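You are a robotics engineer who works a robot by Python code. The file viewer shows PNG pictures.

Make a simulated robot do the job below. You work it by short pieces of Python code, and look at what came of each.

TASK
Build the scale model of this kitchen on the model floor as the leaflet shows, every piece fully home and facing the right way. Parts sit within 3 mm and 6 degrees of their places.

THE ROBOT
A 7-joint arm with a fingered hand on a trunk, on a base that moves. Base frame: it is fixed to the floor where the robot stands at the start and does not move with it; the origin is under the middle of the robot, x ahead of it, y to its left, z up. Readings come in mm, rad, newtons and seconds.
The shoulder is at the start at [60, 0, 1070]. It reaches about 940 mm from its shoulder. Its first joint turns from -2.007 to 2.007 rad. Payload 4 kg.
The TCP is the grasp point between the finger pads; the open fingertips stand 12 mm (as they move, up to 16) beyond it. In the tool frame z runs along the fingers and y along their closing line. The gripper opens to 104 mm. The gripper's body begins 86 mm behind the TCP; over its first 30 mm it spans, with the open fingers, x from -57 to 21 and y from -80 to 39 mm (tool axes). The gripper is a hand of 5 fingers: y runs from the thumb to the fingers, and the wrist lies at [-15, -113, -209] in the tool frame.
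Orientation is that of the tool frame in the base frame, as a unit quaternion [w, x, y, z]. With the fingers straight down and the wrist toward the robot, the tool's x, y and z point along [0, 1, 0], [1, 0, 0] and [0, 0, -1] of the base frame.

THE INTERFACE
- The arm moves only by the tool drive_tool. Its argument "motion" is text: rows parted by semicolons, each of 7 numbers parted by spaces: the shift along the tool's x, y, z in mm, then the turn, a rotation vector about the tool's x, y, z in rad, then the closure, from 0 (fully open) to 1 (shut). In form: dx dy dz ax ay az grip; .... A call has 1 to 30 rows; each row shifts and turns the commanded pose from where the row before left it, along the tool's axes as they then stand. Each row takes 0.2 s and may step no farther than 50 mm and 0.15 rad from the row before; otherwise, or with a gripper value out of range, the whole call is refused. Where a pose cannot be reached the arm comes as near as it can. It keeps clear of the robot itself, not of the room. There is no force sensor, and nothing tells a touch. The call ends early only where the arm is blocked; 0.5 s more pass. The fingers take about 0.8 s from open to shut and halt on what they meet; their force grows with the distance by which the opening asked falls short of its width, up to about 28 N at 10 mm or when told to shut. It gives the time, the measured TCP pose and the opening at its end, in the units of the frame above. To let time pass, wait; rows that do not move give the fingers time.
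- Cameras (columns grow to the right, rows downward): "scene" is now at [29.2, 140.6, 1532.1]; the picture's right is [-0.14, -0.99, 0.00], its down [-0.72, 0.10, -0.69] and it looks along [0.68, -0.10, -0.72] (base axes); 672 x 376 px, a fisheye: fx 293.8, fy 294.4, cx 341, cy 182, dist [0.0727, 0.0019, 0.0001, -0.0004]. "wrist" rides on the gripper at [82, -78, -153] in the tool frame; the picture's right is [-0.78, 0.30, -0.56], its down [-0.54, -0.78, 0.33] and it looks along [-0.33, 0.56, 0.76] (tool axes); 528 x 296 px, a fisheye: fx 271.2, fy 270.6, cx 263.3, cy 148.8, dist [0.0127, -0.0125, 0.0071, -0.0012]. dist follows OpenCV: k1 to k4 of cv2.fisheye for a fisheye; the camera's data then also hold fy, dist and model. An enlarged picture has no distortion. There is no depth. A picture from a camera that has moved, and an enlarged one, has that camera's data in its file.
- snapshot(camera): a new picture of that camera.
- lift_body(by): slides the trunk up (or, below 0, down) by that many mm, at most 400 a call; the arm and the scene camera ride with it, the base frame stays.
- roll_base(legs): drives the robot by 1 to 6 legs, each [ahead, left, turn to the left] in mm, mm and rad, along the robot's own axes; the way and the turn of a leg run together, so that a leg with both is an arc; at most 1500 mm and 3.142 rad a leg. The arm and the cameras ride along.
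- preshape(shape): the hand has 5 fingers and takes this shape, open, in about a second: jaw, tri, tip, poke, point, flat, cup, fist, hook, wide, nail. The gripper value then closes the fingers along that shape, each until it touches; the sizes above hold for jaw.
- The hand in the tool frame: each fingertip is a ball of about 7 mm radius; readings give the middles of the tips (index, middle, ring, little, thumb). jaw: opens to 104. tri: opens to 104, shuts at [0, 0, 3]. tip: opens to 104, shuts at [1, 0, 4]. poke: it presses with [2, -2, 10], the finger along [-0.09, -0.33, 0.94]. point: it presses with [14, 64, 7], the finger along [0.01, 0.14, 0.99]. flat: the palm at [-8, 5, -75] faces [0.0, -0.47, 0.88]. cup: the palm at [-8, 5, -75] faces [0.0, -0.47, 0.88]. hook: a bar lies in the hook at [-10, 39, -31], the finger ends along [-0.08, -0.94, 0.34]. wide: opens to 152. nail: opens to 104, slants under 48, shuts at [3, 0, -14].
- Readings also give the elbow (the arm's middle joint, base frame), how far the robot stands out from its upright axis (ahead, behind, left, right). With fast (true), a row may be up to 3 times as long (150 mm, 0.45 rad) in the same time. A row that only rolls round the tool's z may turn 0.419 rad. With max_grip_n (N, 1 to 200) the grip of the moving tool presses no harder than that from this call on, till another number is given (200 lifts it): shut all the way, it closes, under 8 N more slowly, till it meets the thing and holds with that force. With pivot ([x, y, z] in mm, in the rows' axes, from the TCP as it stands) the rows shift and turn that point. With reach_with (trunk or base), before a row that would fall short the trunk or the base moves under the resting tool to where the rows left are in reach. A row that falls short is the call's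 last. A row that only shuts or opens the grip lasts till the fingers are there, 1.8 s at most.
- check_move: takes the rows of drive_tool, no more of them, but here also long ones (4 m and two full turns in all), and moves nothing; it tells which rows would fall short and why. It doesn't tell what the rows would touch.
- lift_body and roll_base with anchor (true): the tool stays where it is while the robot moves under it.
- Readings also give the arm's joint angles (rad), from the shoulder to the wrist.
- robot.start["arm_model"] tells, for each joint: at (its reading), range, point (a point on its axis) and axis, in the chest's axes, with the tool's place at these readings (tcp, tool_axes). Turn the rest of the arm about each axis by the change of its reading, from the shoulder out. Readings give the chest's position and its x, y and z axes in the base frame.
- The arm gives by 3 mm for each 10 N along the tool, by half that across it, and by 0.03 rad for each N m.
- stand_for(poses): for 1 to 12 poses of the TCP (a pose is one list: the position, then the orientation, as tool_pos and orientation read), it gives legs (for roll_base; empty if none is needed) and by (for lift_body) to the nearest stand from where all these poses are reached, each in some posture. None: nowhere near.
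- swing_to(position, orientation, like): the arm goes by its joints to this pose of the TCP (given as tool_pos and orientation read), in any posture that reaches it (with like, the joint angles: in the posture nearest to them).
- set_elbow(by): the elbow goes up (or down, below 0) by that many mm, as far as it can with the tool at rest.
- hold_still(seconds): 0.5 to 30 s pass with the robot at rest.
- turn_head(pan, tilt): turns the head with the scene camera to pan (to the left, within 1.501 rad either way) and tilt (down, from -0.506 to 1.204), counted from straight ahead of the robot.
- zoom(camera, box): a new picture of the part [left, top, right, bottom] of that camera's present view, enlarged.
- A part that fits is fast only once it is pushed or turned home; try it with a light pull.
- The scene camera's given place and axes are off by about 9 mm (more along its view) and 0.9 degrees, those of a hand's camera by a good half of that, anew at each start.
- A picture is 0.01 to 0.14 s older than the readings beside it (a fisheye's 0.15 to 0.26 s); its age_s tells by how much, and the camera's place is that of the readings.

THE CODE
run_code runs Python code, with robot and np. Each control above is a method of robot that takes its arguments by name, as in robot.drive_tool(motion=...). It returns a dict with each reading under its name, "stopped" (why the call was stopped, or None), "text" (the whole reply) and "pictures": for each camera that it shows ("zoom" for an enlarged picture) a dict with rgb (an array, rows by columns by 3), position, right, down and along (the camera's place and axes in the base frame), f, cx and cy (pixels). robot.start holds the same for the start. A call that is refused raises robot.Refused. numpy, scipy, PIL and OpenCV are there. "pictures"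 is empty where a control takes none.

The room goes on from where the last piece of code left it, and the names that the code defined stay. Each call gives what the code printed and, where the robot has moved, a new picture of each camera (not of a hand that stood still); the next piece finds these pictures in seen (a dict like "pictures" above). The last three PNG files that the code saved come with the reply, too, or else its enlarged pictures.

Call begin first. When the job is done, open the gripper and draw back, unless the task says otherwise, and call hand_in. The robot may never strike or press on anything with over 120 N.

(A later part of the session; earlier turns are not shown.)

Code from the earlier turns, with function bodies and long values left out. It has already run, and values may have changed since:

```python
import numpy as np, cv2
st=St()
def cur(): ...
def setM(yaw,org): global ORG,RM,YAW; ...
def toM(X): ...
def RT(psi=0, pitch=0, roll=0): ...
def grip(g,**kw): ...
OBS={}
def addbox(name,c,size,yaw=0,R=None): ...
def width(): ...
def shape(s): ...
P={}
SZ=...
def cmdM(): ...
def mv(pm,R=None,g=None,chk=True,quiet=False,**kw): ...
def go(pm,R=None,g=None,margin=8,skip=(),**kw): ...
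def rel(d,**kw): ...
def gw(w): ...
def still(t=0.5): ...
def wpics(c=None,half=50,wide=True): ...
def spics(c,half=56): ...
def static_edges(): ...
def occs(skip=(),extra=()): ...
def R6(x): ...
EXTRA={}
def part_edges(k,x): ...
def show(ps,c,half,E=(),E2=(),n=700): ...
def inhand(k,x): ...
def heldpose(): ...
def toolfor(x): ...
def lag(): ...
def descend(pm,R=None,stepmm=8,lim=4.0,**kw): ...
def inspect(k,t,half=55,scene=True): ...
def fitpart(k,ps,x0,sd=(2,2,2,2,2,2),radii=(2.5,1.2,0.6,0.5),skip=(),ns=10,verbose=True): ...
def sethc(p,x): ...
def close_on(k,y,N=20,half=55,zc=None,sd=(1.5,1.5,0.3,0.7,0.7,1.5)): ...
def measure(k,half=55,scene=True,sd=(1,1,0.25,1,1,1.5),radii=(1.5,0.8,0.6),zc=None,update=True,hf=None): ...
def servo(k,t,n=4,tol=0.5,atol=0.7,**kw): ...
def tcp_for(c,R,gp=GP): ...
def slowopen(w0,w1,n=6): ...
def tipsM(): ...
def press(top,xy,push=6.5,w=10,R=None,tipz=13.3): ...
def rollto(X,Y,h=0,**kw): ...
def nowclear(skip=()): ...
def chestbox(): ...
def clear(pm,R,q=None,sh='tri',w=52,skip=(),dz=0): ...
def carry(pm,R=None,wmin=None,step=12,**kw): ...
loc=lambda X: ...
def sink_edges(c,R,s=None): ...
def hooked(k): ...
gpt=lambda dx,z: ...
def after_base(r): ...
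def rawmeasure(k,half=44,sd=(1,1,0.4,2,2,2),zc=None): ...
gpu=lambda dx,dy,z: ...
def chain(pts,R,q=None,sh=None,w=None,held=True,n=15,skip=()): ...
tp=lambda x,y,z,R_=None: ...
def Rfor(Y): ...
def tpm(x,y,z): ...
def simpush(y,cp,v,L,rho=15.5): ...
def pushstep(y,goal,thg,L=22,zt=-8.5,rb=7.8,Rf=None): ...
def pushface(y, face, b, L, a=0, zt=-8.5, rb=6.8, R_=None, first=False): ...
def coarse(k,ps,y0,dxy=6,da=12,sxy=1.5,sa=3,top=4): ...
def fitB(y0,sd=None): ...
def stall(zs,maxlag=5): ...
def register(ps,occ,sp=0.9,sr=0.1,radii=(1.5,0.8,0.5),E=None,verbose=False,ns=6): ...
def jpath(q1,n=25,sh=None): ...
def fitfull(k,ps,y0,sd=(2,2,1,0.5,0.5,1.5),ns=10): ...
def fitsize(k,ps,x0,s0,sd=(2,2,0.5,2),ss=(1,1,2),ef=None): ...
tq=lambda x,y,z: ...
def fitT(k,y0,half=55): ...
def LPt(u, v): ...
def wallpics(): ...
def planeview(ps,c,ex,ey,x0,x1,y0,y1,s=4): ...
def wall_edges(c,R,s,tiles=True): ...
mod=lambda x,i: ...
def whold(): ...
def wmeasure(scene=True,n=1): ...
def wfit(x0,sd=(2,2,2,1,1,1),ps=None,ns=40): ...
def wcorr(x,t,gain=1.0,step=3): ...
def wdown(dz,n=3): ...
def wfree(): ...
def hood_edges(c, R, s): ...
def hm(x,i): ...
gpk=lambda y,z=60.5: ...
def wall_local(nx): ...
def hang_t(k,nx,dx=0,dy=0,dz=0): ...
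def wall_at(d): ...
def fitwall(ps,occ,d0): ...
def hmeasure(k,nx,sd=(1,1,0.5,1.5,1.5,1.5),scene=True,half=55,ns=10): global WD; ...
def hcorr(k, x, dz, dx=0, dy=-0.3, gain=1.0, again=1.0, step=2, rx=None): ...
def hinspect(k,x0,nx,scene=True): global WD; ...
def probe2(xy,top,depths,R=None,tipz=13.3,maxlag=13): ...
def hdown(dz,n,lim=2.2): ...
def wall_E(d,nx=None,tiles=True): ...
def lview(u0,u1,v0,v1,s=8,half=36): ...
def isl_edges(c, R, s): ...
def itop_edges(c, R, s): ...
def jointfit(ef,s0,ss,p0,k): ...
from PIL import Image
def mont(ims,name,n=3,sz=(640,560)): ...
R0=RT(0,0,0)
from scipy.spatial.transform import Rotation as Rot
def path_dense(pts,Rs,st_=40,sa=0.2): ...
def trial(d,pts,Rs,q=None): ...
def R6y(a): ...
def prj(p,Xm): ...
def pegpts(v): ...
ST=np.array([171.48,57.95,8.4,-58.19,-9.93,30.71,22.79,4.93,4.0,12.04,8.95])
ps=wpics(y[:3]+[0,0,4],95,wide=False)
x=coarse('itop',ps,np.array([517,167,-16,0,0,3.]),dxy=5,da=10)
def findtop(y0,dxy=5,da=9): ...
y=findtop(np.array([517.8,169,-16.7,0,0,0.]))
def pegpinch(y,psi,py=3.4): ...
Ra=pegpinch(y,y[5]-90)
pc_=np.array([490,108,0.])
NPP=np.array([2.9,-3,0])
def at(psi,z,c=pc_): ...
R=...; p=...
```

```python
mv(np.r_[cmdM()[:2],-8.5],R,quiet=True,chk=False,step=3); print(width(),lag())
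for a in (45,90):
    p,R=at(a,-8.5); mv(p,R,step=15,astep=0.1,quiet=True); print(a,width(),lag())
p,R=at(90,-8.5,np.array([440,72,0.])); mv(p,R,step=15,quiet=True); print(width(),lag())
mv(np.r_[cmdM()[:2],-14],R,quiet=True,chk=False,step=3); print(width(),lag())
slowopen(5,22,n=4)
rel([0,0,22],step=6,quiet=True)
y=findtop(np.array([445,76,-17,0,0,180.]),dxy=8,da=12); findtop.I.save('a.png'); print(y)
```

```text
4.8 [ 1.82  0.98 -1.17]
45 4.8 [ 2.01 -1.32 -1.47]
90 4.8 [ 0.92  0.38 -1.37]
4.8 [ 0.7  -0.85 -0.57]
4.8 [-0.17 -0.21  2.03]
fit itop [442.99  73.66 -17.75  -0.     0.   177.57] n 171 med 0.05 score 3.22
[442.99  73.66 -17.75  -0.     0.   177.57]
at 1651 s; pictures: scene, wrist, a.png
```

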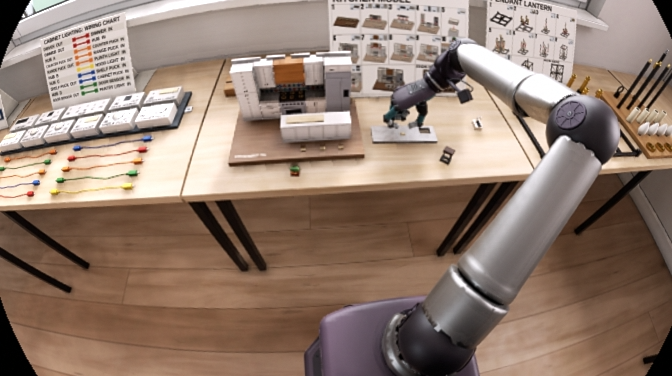

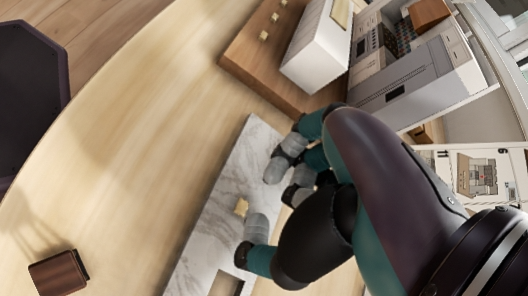

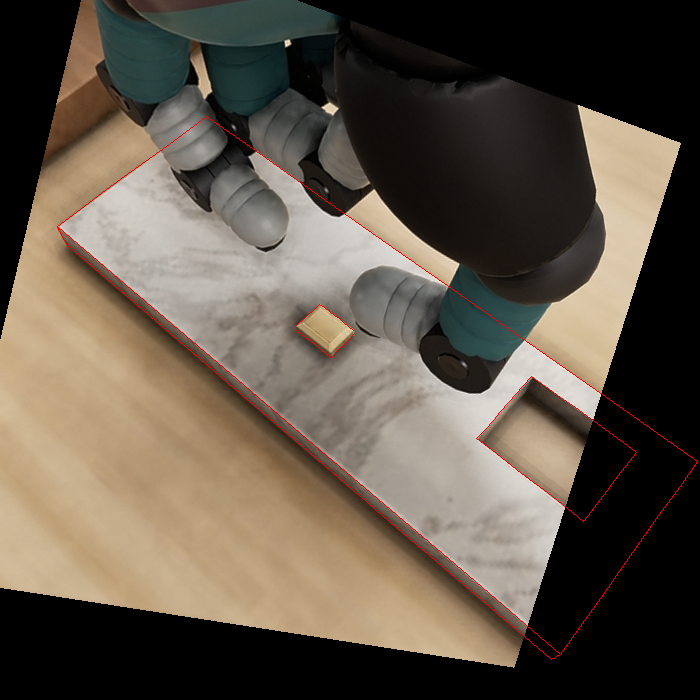

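```python
print(OBS['floor'])
def Ry(a): return Rot.from_euler('y',a,degrees=True).as_matrix()
Rb=pegpinch(y,y[5]-90)
gpn=np.array([2.9,-3,-5.5])
c0=toM(cur()[0])+Rb@gpn; print(c0)
c0=cmdM()+Rb@gpn; 
def atp(c,th,psi=90):
    R=Ry(th)@RT(psi,0,0); return np.array(c,float)-R@gpn,R
p,R=atp([c0[0],c0[1],-8.5+19],10); mv(p,R,step=5,astep=0.035,quiet=True,chk=False); print(width(),lag())
ps=wpics(np.array([400,73,10.]),95,wide=True)
p,R=atp([395.3,c0[1],-8.5+19],10); mv(p,R,step=11,quiet=True,chk=False); print(width(),lag())
p,R=atp([395.3,c0[1],1.2],6.65); mv(p,R,step=3,astep=0.02,quiet=True,chk=False); print(width(),lag())
Image.fromarray(ps[0]['rgb']).save('a.png')
```

```text
(array([165., 100.,  -9.]), array([165., 100.,   9.]), array([[1., 0., 0.],
       [0., 1., 0.],
       [0., 0., 1.]]))
down at [438.71  73.17  -5.97] lag [ 1.86 -0.26 -0.97]
at [ -2.36  -0.19 -13.67] lag [-0.33 -0.59  1.83]
8.0 [4.1, 7.2, -14.5] [2.7, -15.9, -15.8]
[433.83  68.87  -9.47]
5.4 [ 1.32 -0.3  -0.5 ]
5.4 [-0.59 -0.92 -0.3 ]
5.8 [ 0.55 -1.2   0.23]
at 1662 s; pictures: scene, wrist, a.png
```

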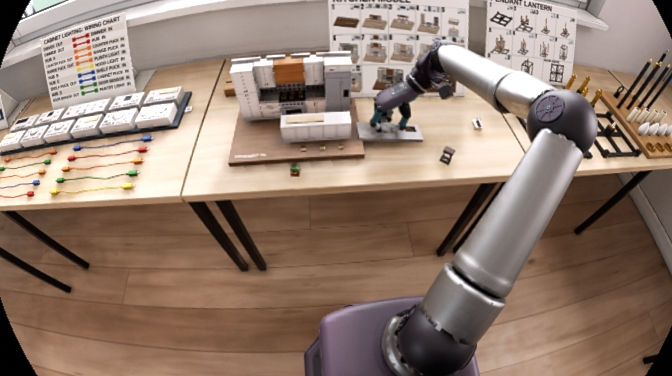

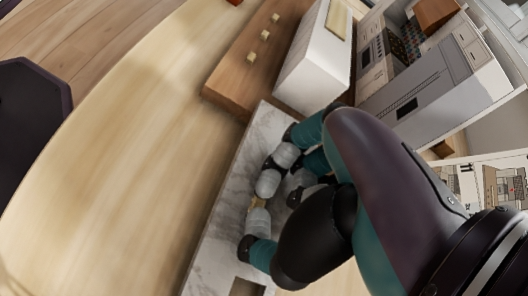

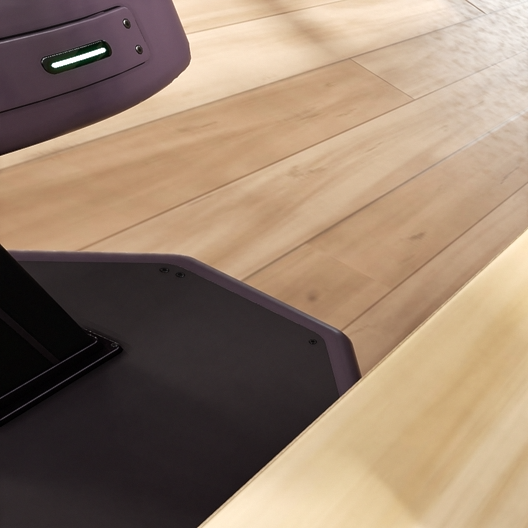

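```python
rel([0,0,-1.5],quiet=True,chk=False,step=2); print(lag(),width())
slowopen(6,22,n=4)
rel([0,0,22],step=6,quiet=True); still()
y0=np.array([400.,73,-8.1,0,-6.65,179])
print(R6(y0))
ps=wpics(y0[:3]+[0,0,4],95,wide=False)
x=coarse('itop',ps,y0,dxy=7,da=9); print(x)
y=fitpart('itop',ps,x,sd=(2,2,1,0.3,0.5,2))
show(ps,y[:3],95,part_edges('itop',y),n=800).save('a.png')
```

```text
[ 0.28 -1.44  1.33] 7.1
[[-0.99 -0.02  0.12]
 [ 0.02 -1.   -0.  ]
 [ 0.12  0.    0.99]]
[407.1   75.11  -8.1    0.    -6.65 181.06]
fit itop [404.37  74.42  -5.77   0.66  -5.91 180.81] n 167 med 0.09 score 3.41
at 1667 s; pictures: scene, wrist, a.png
```

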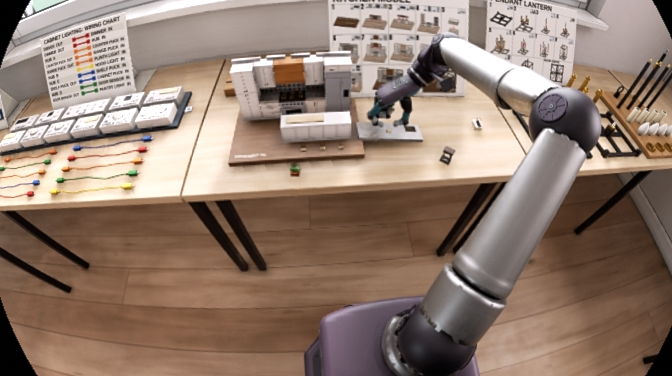

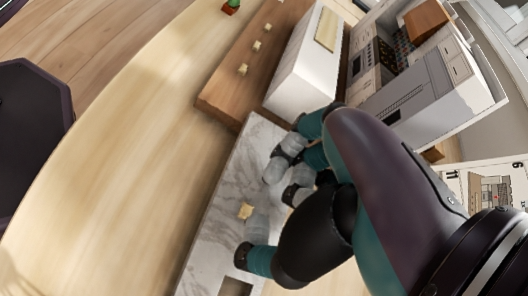

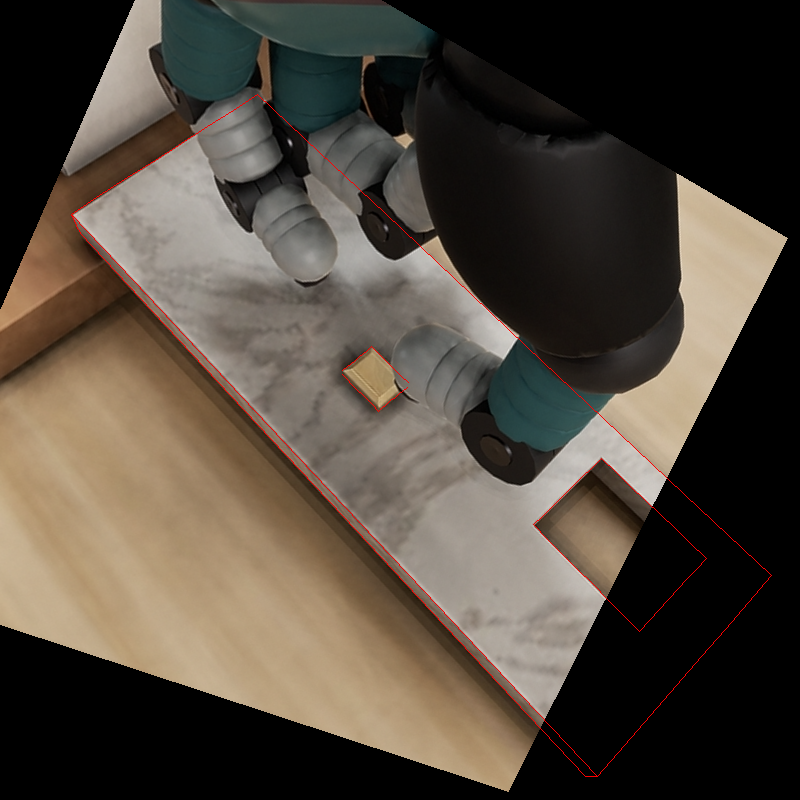

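```python
yl=np.array([404.,74.4,-8.3,0,-6.4,180.8])
addbox('itop',yl[:3]+R6(yl)@[0,0,4.3],SZ['itop'],R=R6(yl))
rel([20,0,70],quiet=True)
Rg=Ry(6.4)@RT(0.8,0,0)
cg=yl[:3]+R6(yl)@np.array([0,0,4.0])
pg=tcp_for(cg,Rg); print(pg)
chain([cmdM(),[440,70,100],pg+[0,0,60],pg],[st.cmd[1] if False else Ry(6.65)@RT(90,0,0),Rg,Rg,Rg],sh='tri',w=80,held=False,skip=('itop',))
go([440,70,100],Rg)
shape('tri'); grip(gw(80))
go(pg+[0,0,35],Rg); still()
ps=wpics(yl[:3]+[0,0,4],95,wide=True)
register(ps,occs(skip=('itop',)),verbose=True)
y=fitpart('itop',ps,coarse('itop',ps,yl,dxy=5,da=6),sd=(2,2,1,0.3,0.5,2))
show(ps,y[:3],100,part_edges('itop',y),static_edges(),n=800).save('a.png'); print(register.x)
```

```text
[404.85  74.81  -0.66]
[440.  70. 100.] e 0.000 [(65.4, 'fing', 'fridge'), (67.2, 'fing', 'top'), (67.3, 'fing', 'island')] held None q [ 0.64  0.24  0.5   1.62 -0.    0.78 -0.17]
[404.85  74.81  59.34] e 0.000 [(60.9, 'fing', 'table'), (72.2, 'thumb', 'table'), (75.9, 'fing', 'floor')] held None q [ 0.54  0.28  0.49  1.7  -0.09  0.66 -0.03]
[404.85  74.81  -0.66] e 0.000 [(0.9, 'fing', 'table'), (12.2, 'thumb', 'table'), (44.1, 'curl', 'table')] held None q [ 0.5   0.36  0.45  1.79 -0.15  0.5   0.01]
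at [440.7  67.4 100. ] err [ 0.7 -2.6  0. ] rot [ 0.2  0.1 -0. ] w 24.1 q [ 0.63  0.23  0.49  1.63  0.02  0.78 -0.18]
at [405.7  72.8  36.5] err [ 0.9 -2.   2.2] rot [ 0. -0.  0.] w 80.4 q [ 0.52  0.29  0.46  1.75 -0.08  0.59 -0.05]
reg [-0.18  1.34  0.33 -0.19  0.02 -0.05] n 583 med 0.16 score 2.85
fit itop [405.42  76.19  -8.5    0.06  -6.16 180.89] n 607 med 0.11 score 3.43
[-0.18  1.34  0.33 -0.19  0.02 -0.05]
at 1676 s; pictures: scene, wrist, a.png
```

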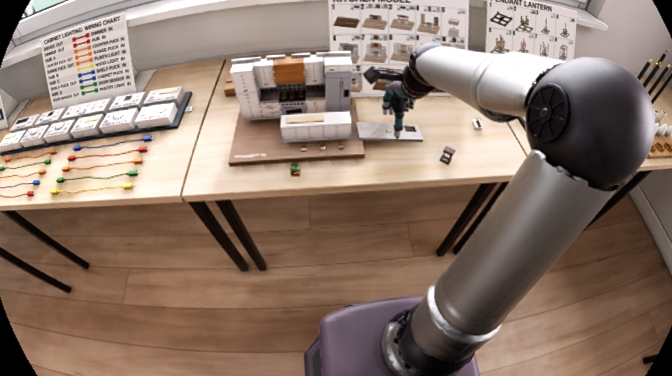

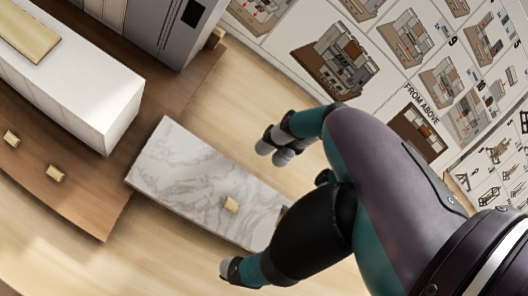

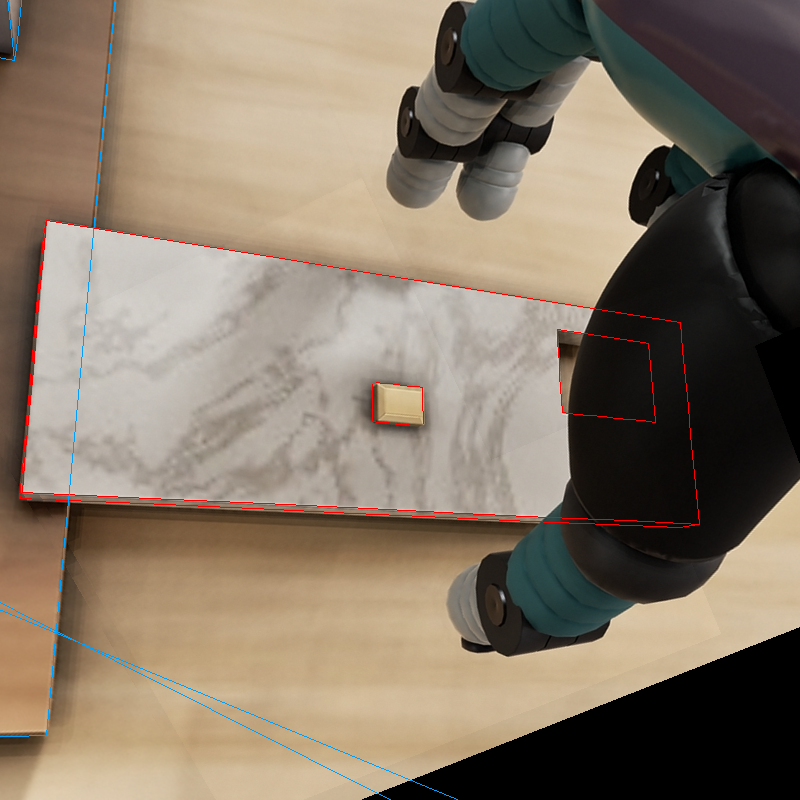

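```python
grip(gw(72))
descend(pg+[0.5,1.0,0],Rg,lim=4); still(); l=lag(); print(l)
mv(cmdM()-[0,0,l[2]],Rg,quiet=True,step=2); still(); print(toM(cur()[0])-pg)
x=close_on('itop',y,N=12,half=95,sd=(1.5,1.5,0.6,1,0.7,1.5)); print(x, tipsM())
ps2=wpics(tipsM()[4],22,wide=False)+wpics(tipsM()[0],25,wide=False); pss=spics(tipsM()[4],25)
mont([Image.fromarray(q['rgb']) for q in ps2+pss[-1:]],'a.png',sz=(600,600))
```

```text
down at [406.67  75.53  -0.57] lag [ 1.32 -0.28  0.09]
[ 1.32 -0.28  0.39]
[1.95 1.62 1.89]
w 51.9 [[8.4, 32.7, 4.5], [-9.0, 34.1, 4.0], [-24.9, -7.3, -63.2], [-36.4, -7.1, -67.9], [0.1, -34.1, 2.8]]
fit itop [405.49  74.73  -7.29   1.77  -6.32 180.84] n 97 med 0.05 score 3.29
[405.49  74.73  -7.29   1.77  -6.32 180.84] [[397.56 106.64  -8.56]
 [414.94 108.34  -8.72]
 [433.44  74.34  61.88]
 [445.07  75.19  66.19]
 [407.08  40.5   -0.24]]
at 1684 s; pictures: scene, wrist, a.png
```

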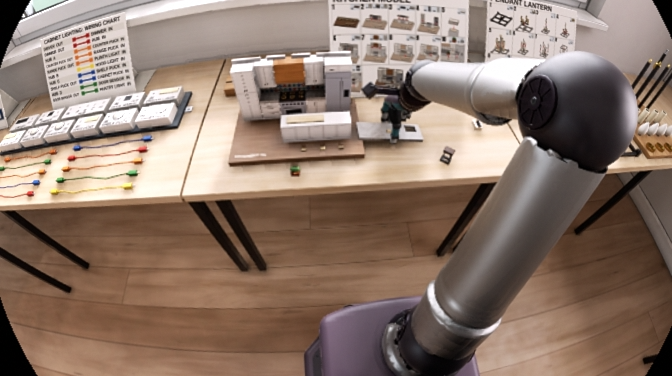

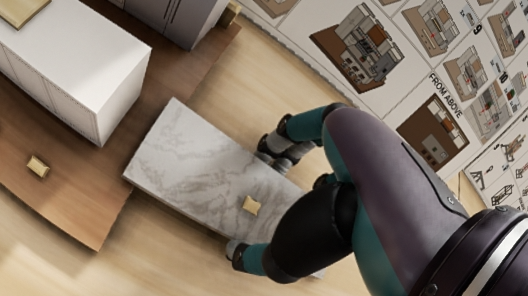

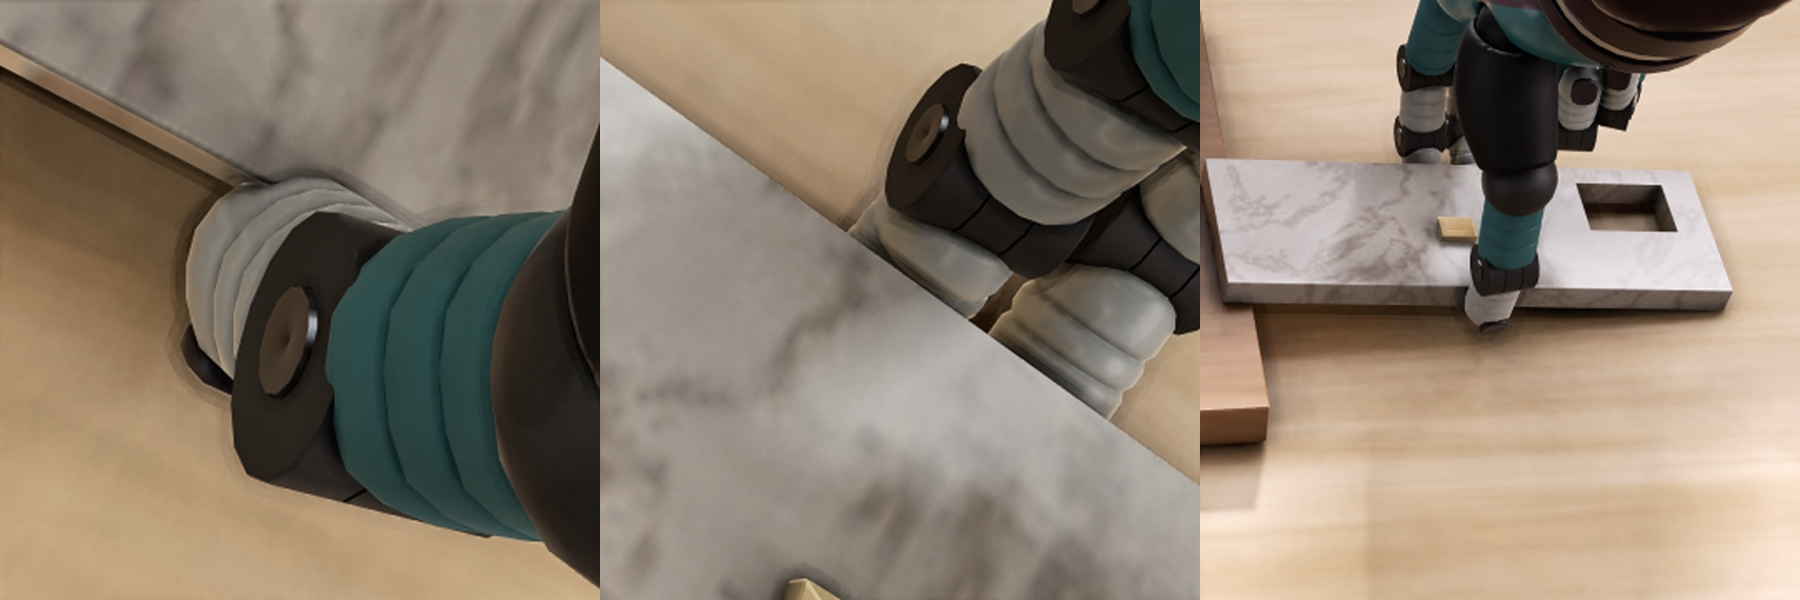

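```python
slowopen(52,72,n=4); st.hold=None
rel([0,0,25],step=6,quiet=True)
Rg=RM@Ry(6.3)@RM.T@RT(0.85,0,0)
print(RM.T@Rg)
still(); ps=wpics(yl[:3]+[0,0,4],95,wide=False)
y=fitpart('itop',ps,np.array([405.4,74.8,-8.3,0,-6.3,180.8]),sd=(2,2,0.5,0.2,0.3,2))
cg=np.r_[y[:2],-8.5]+R6(y)@np.array([0,0,3.8])
pg=tcp_for(cg,Rg); print(pg)
mv(pg+[0,0,25],Rg)
descend(pg+[0,0.5,0],Rg,lim=4); still(); print(toM(cur()[0])-pg, tipsM())
```

```text
[[-0.99 -0.01 -0.11]
 [-0.01  1.    0.  ]
 [ 0.11  0.   -0.99]]
fit itop [405.32  74.37  -8.49   0.29  -5.99 181.04] n 161 med 0.09 score 3.41
[406.42  74.4   -1.08]
at [406.7  73.8  23.7] err [ 0.3 -0.6 -0.2] rot [0.2 0.1 0.1] w 71.9 q [ 0.67  0.3   0.56  1.85  0.1   0.41 -0.22]
down at [407.37  75.45  -0.27] lag [0.95 0.55 0.81]
[0.93 0.95 0.61] [[397.11 117.01  -3.  ]
 [414.85 119.    -5.19]
 [436.94  68.44  52.22]
 [450.87  67.44  56.89]
 [408.6   31.19  -3.79]]
at 1694 s; pictures: scene, wrist, 4182_zoom.png
```

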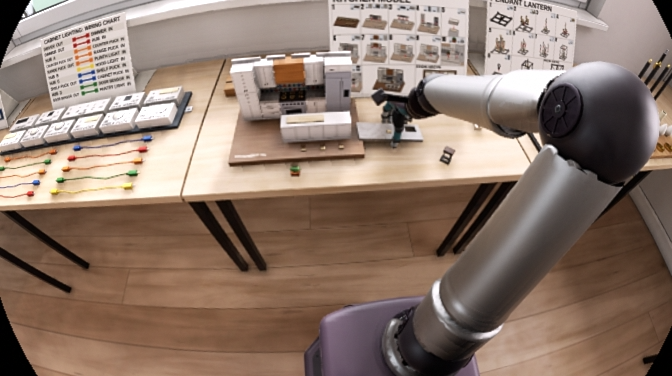

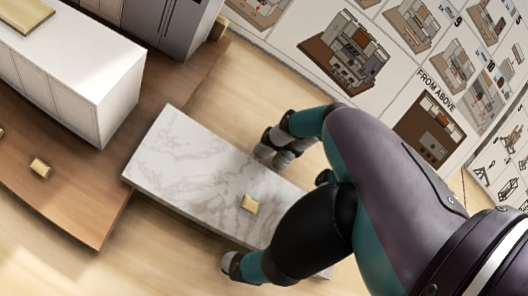

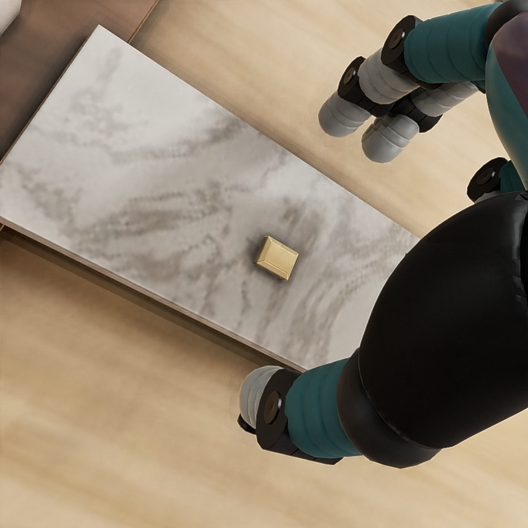

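```python
rel([0,0,-1.2],quiet=True,step=2); still()
x=close_on('itop',y,N=12,half=95,sd=(1.5,1.5,0.6,1,0.7,1.5)); print(x, tipsM())
rel([0,0,7],step=3,quiet=True); still(); print(width(),lag())
for i in range(4):
    x=rawmeasure('itop',half=95); print(x,width(),st.r['fingertips'][0],st.r['fingertips'][1],st.r['fingertips'][4]); still(4)
ps2=wpics(tipsM()[4],22,wide=False)+wpics(tipsM()[0],25,wide=False); pss=spics(tipsM()[4],25)
mont([Image.fromarray(q['rgb']) for q in ps2+pss[-1:]],'a.png',sz=(600,600))
```

```text
w 51.5 [[9.1, 32.2, 5.2], [-8.3, 32.6, 4.3], [-24.5, -5.6, -64.0], [-35.5, -7.4, -68.5], [0.4, -34.6, 3.1]]
fit itop [405.5   73.57  -7.19   0.22  -6.67 181.32] n 77 med 0.04 score 3.06
[405.5   73.57  -7.19   0.22  -6.67 181.32] [[397.83 108.6   -6.75]
 [415.21 109.28  -7.8 ]
 [439.56  71.12  58.06]
 [451.02  69.48  61.29]
 [407.77  41.95  -5.99]]
51.5 [1.46 0.11 0.31]
fit itop [ 404.82   74.08   -0.95    0.42   -4.82 -179.01] n 76 med 0.03 score 2.89
[ 404.82   74.08   -0.95    0.42   -4.82 -179.01] 51.5 [9.1, 32.2, 5.2] [-8.3, 32.6, 4.3] [0.4, -34.6, 3.1]
fit itop [ 405.41   73.74   -0.2     1.52   -5.97 -177.28] n 82 med 0.07 score 3.03
[ 405.41   73.74   -0.2     1.52   -5.97 -177.28] 51.1 [9.1, 32.2, 5.2] [-7.0, 33.0, 3.9] [-0.4, -35.9, 2.7]
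fit itop [ 404.85   73.18    0.51    1.75   -5.07 -179.37] n 77 med 0.04 score 3.00
[ 404.85   73.18    0.51    1.75   -5.07 -179.37] 51.4 [9.1, 32.2, 5.2] [-8.9, 31.9, 3.8] [2.0, -35.1, 2.9]
fit itop [ 405.24   73.02    0.53    1.86   -5.7  -178.42] n 78 med 0.03 score 3.07
[ 405.24   73.02    0.53    1.86   -5.7  -178.42] 51.1 [9.1, 32.2, 5.2] [-8.9, 31.9, 3.8] [-0.5, -36.0, 3.0]
at 1715 s; pictures: scene, wrist, a.png
```

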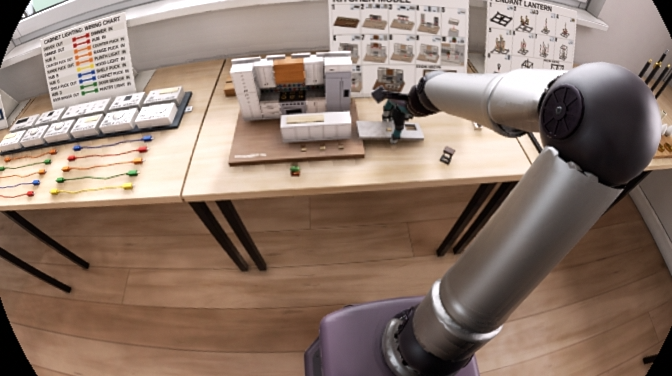

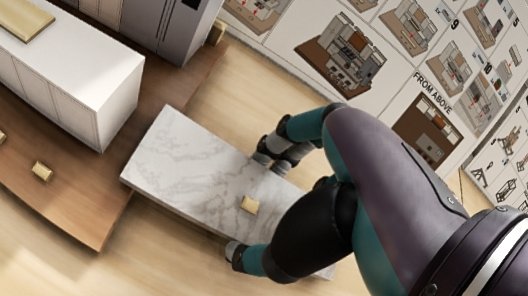

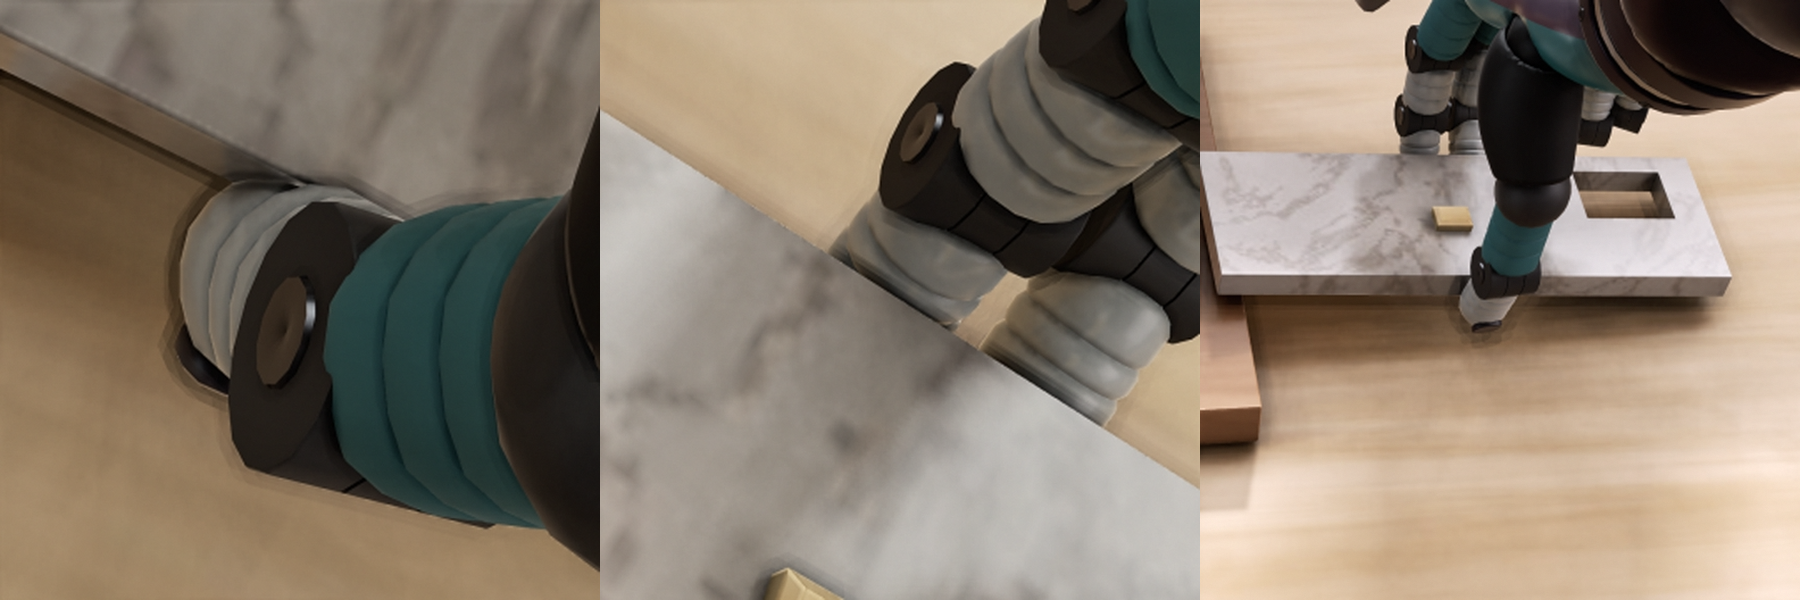

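```python
Rz180=R6y(180)
EXTRA['itop2']=lambda c,R: itop_edges(c,R@Rz180,ST); SZ['itop2']=SZ['itop']
def to6(c,R):
    e=Rot.from_matrix(R).as_euler('ZYX',degrees=True); return np.r_[c,e[2],e[1],e[0]]
ps=wpics(x[:3]+[0,0,4],95,wide=False)
x2=fitpart('itop2',ps,to6(x[:3],R6(x)@Rz180),sd=(1,1,0.5,2,2,2)); sethc(ps[0],x2); inhand('itop2',x2)
OBS.pop('itop',None); P.pop('itop',None)
print(heldpose())
t=np.array([217.8,68.3,52.2,0,0,0.])
p1,R1=toolfor(np.array([408,70,72,0,0,0.])); p2,R2=toolfor(t+[0,0,18,0,0,0])
chain([p1,p2],[R1,R2],skip=('island',))
rel([3,0,15],step=6,quiet=True)
carry(p1,R1,step=12); carry(p2,R2,step=14)
still(); x=measure('itop2',half=95,scene=True,sd=(1,1,0.5,2,2,2)); print(x,lag())
```

```text
fit itop2 [404.92  72.99   0.65  -1.91   5.61   1.14] n 79 med 0.02 score 3.03
[404.92  72.99   0.65  -1.91   5.61   1.14]
[218.92  70.04  74.47] e 0.000 [(22.6, 'fing', 'fridge'), (30.7, 'fing', 'top'), (33.2, 'fing', 'hood')] held (47.2, 'fridge') q [ 0.03  0.24  0.45  1.74 -0.61  0.62  0.79]
at [409.9  72.5  77.9] err [0.8 0.8 1.7] rot [-0.   0.1  0. ] w 51.1 q [ 0.58  0.17  0.49  1.81 -0.01  0.5  -0.1 ]
at [220.6  70.9  74.3] err [ 1.6  0.8 -0.1] rot [-0.   0.1  0. ] w 51.1 q [ 0.04  0.24  0.46  1.75 -0.6   0.61  0.79]
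meas [217.6   67.46  70.46  -0.21  -0.19  -0.03] moved in hand [-0.13  0.13 -0.35  0.05 -0.04  0.  ] n 313 med 0.04
[217.6   67.46  70.46  -0.21  -0.19  -0.03] [ 1.34  0.89 -0.14]
at 1721 s; pictures: scene, wrist, a.png
```

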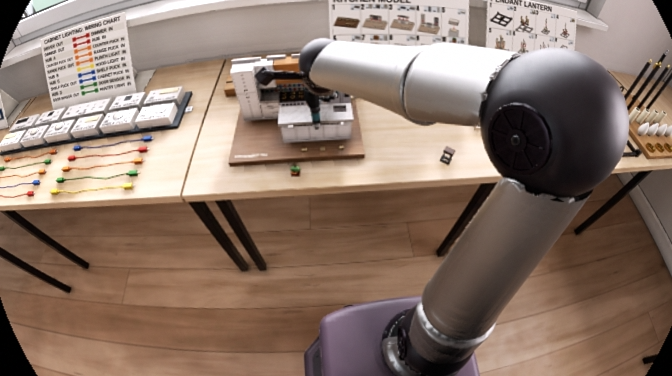

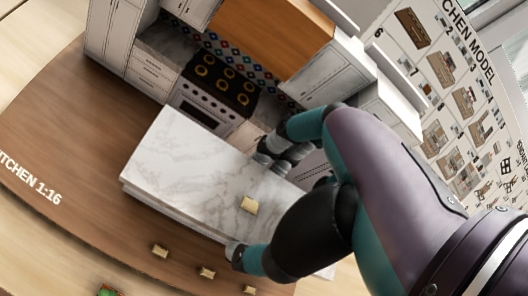

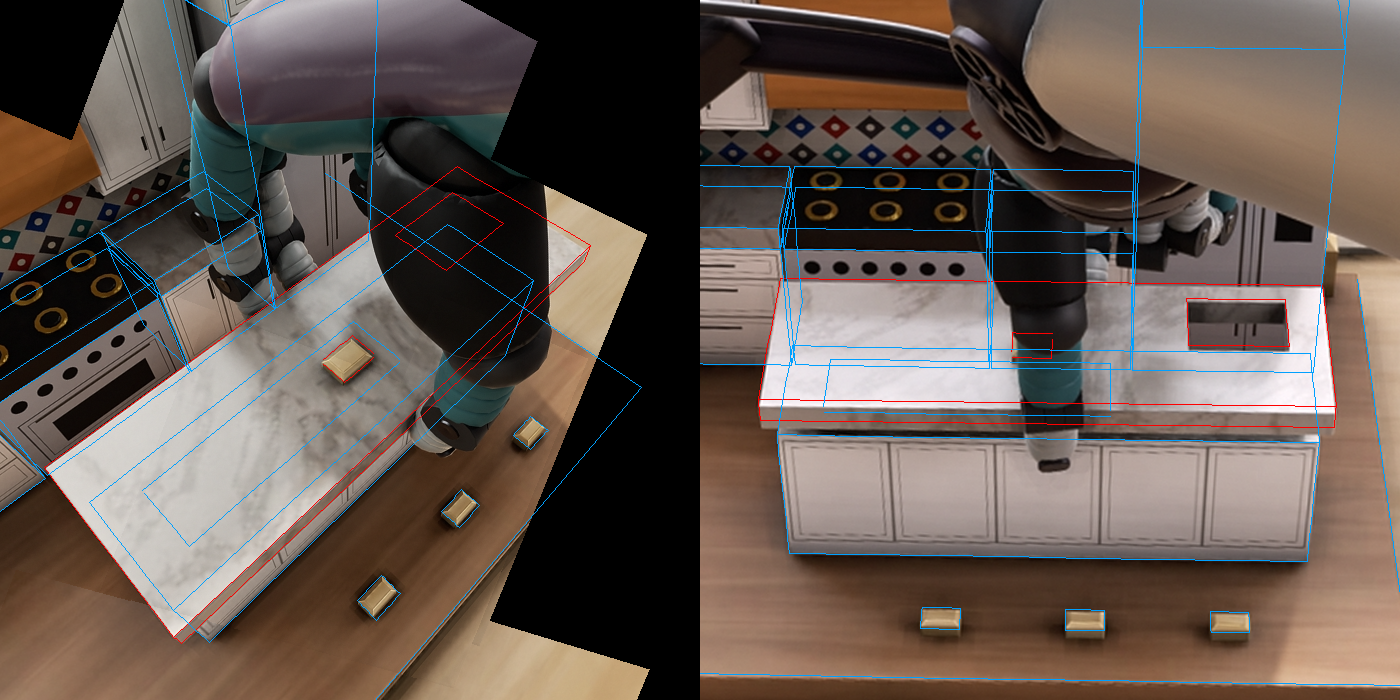

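```python
x=measure('itop2',half=95,scene=2,sd=(2,2,2,2,2,2),radii=(2.5,1.2,0.6)); print(x,lag(),register.x)
```

```text
meas [217.49  68.2   68.44   1.8   -0.21  -0.21] moved in hand [-0.12  0.75 -2.01  2.   -0.02 -0.18] n 566 med 0.10
[217.49  68.2   68.44   1.8   -0.21  -0.21] [ 1.34  0.89 -0.14] [-3.64  2.89  1.56 -0.16 -0.21 -0.01]
at 1721 s; pictures: a.png
```

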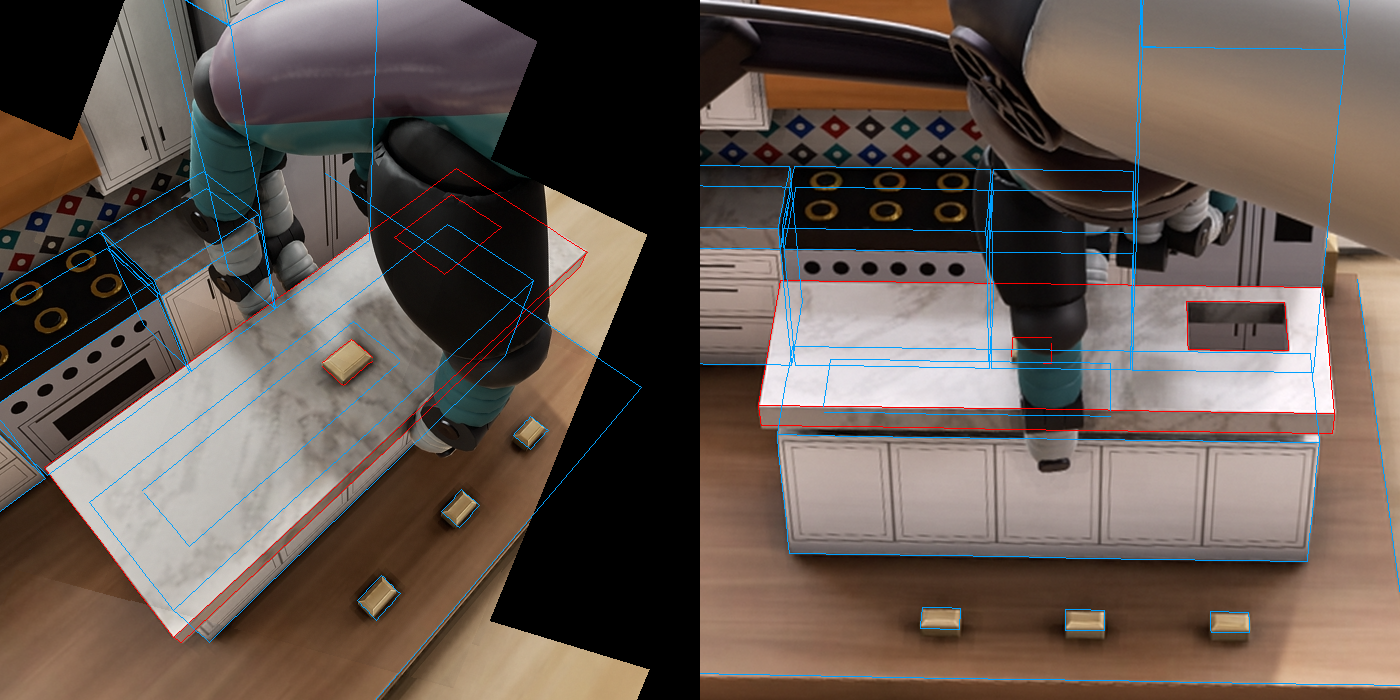

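```python
kw=dict(half=95,scene=2,sd=(1.5,1.5,1.5,2,2,2),radii=(2,1.0,0.6))
x=servo('itop2',t+[0,0,6.5,0,0,0],atol=0.6,**kw); print(x,lag(),width())
```

```text
meas [217.5   68.35  57.04   1.46  -0.71   0.57] moved in hand [ 0.38  0.02  0.67 -0.46 -0.64  0.72] n 553 med 0.13
   err [-0.3   0.05 -1.66  1.46 -0.71  0.57] lag [-0.53  0.04 -0.24]
meas [217.23  68.65  57.98  -0.1    0.09  -0.39] moved in hand [-0.29  0.12 -0.32  0.08  0.33 -0.34] n 552 med 0.09
   err [-0.57  0.35 -0.72 -0.1   0.09 -0.39] lag [ 0.25  0.47 -0.54]
meas [217.54  68.33  58.63  -0.12   0.03  -0.44] moved in hand [ 0.02 -0.07  0.22  0.07 -0.16 -0.03] n 551 med 0.12
   err [-0.26  0.03 -0.07 -0.12  0.03 -0.44] lag [ 0.56 -0.19 -0.44]
[217.54  68.33  58.63  -0.12   0.03  -0.44] [ 0.56 -0.19 -0.44] 51.4
at 1725 s; pictures: scene, wrist, a.png
```

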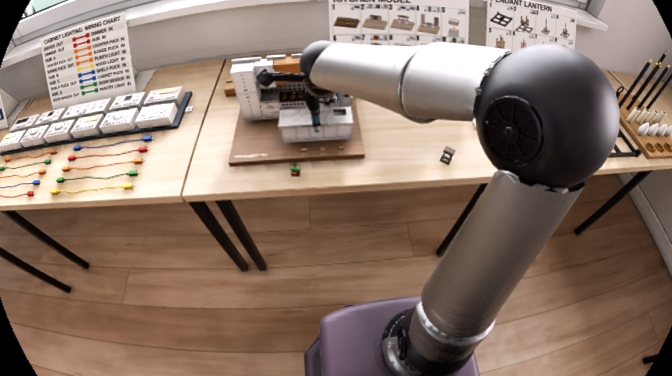

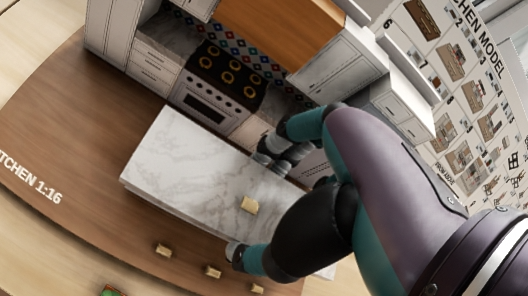

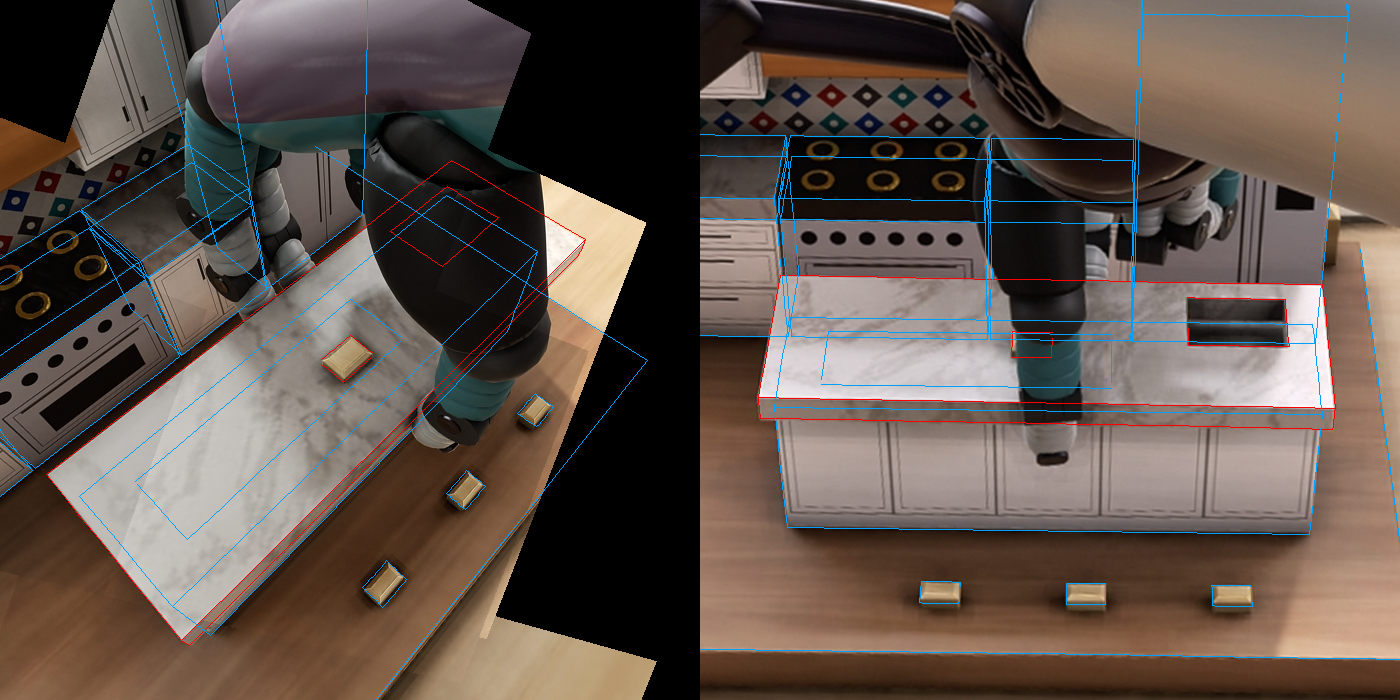

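```python
for dz in (-3,-2,-2):
    rel([0,0,dz],quiet=True,chk=False,step=2); still()
    x=measure('itop2',**kw); print('   ',x-t,lag(),width())
    if lag()[2]>2: break
```

```text
meas [218.02  67.79  55.03  -0.13   0.24  -0.31] moved in hand [-0.01 -0.   -0.07 -0.19  0.25  0.1 ] n 552 med 0.13
    [ 0.22 -0.51  2.83 -0.13  0.24 -0.31] [-0.21 -1.13 -0.54] 51.4
meas [218.02  67.61  54.13  -0.05   1.2   -0.12] moved in hand [-0.1   0.06  0.14  0.25  0.92  0.22] n 553 med 0.13
    [ 0.22 -0.69  1.93 -0.05  1.2  -0.12] [ 0.66  0.2  -0.44] 51.4
meas [218.04  67.89  52.78  -0.17  -0.     0.05] moved in hand [ 0.01 -0.3   0.35 -0.08 -1.2   0.13] n 559 med 0.14
    [ 0.24 -0.41  0.58 -0.17 -0.    0.05] [-0.05  0.28 -0.34] 51.5
at 1729 s; pictures: scene, wrist, a.png
```

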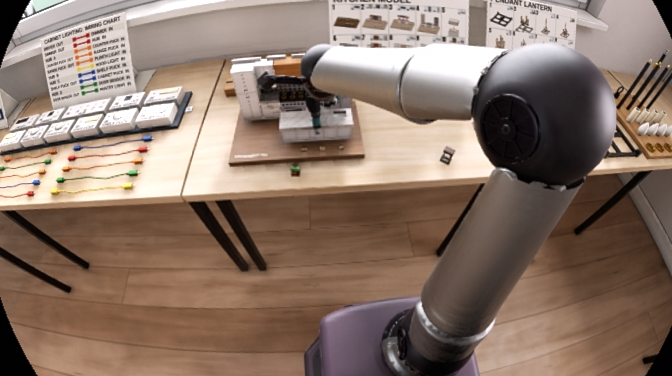

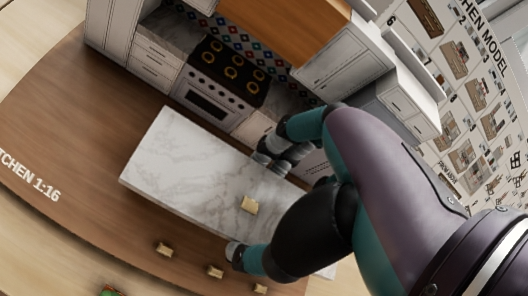

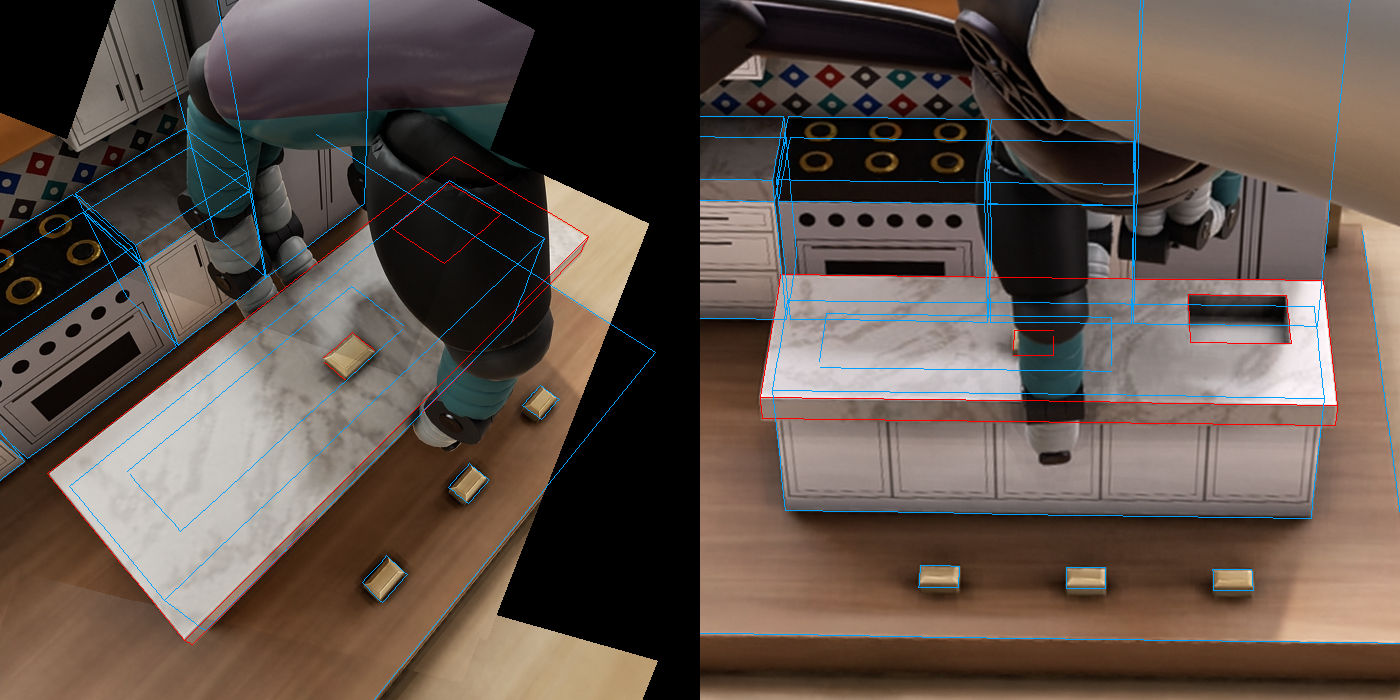

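```python
rel([0,0,-2],quiet=True,chk=False,step=2); still(); x=measure('itop2',**kw); print(x-t,lag())
slowopen(52,72,n=4); st.hold=None
rel([0,0,28],step=6,quiet=True)
grip(gw(10),max_grip_n=10)
press(60.9,(185,75),R=R0)
press(60.9,(240,77),R=R0)
rel([0,0,10],quiet=True)
x=inspect('itop2',t,half=95); print(x)
```

```text
meas [217.98  67.92  52.64  -0.19   0.16   0.09] moved in hand [ 0.29 -0.35  0.3  -0.04  0.17 -0.01] n 561 med 0.11
[ 0.18 -0.38  0.44 -0.19  0.16  0.09] [-0.36  0.67  1.26]
press: free lag 0.8 (top, lag) [[61.8, 1.9], [62.2, 4.8], [61.8, 7.4]]
press: free lag 0.8 (top, lag) [[61.5, 1.6], [61.5, 4.1], [61.1, 6.7]]
fit itop2 [217.72  67.62  52.96  -0.26  -0.1   -0.13] n 713 med 0.10 score 3.27
   off [-0.08 -0.68  0.76 -0.26 -0.1  -0.13]
[217.72  67.62  52.96  -0.26  -0.1   -0.13]
at 1747 s; pictures: scene, wrist, a.png
```

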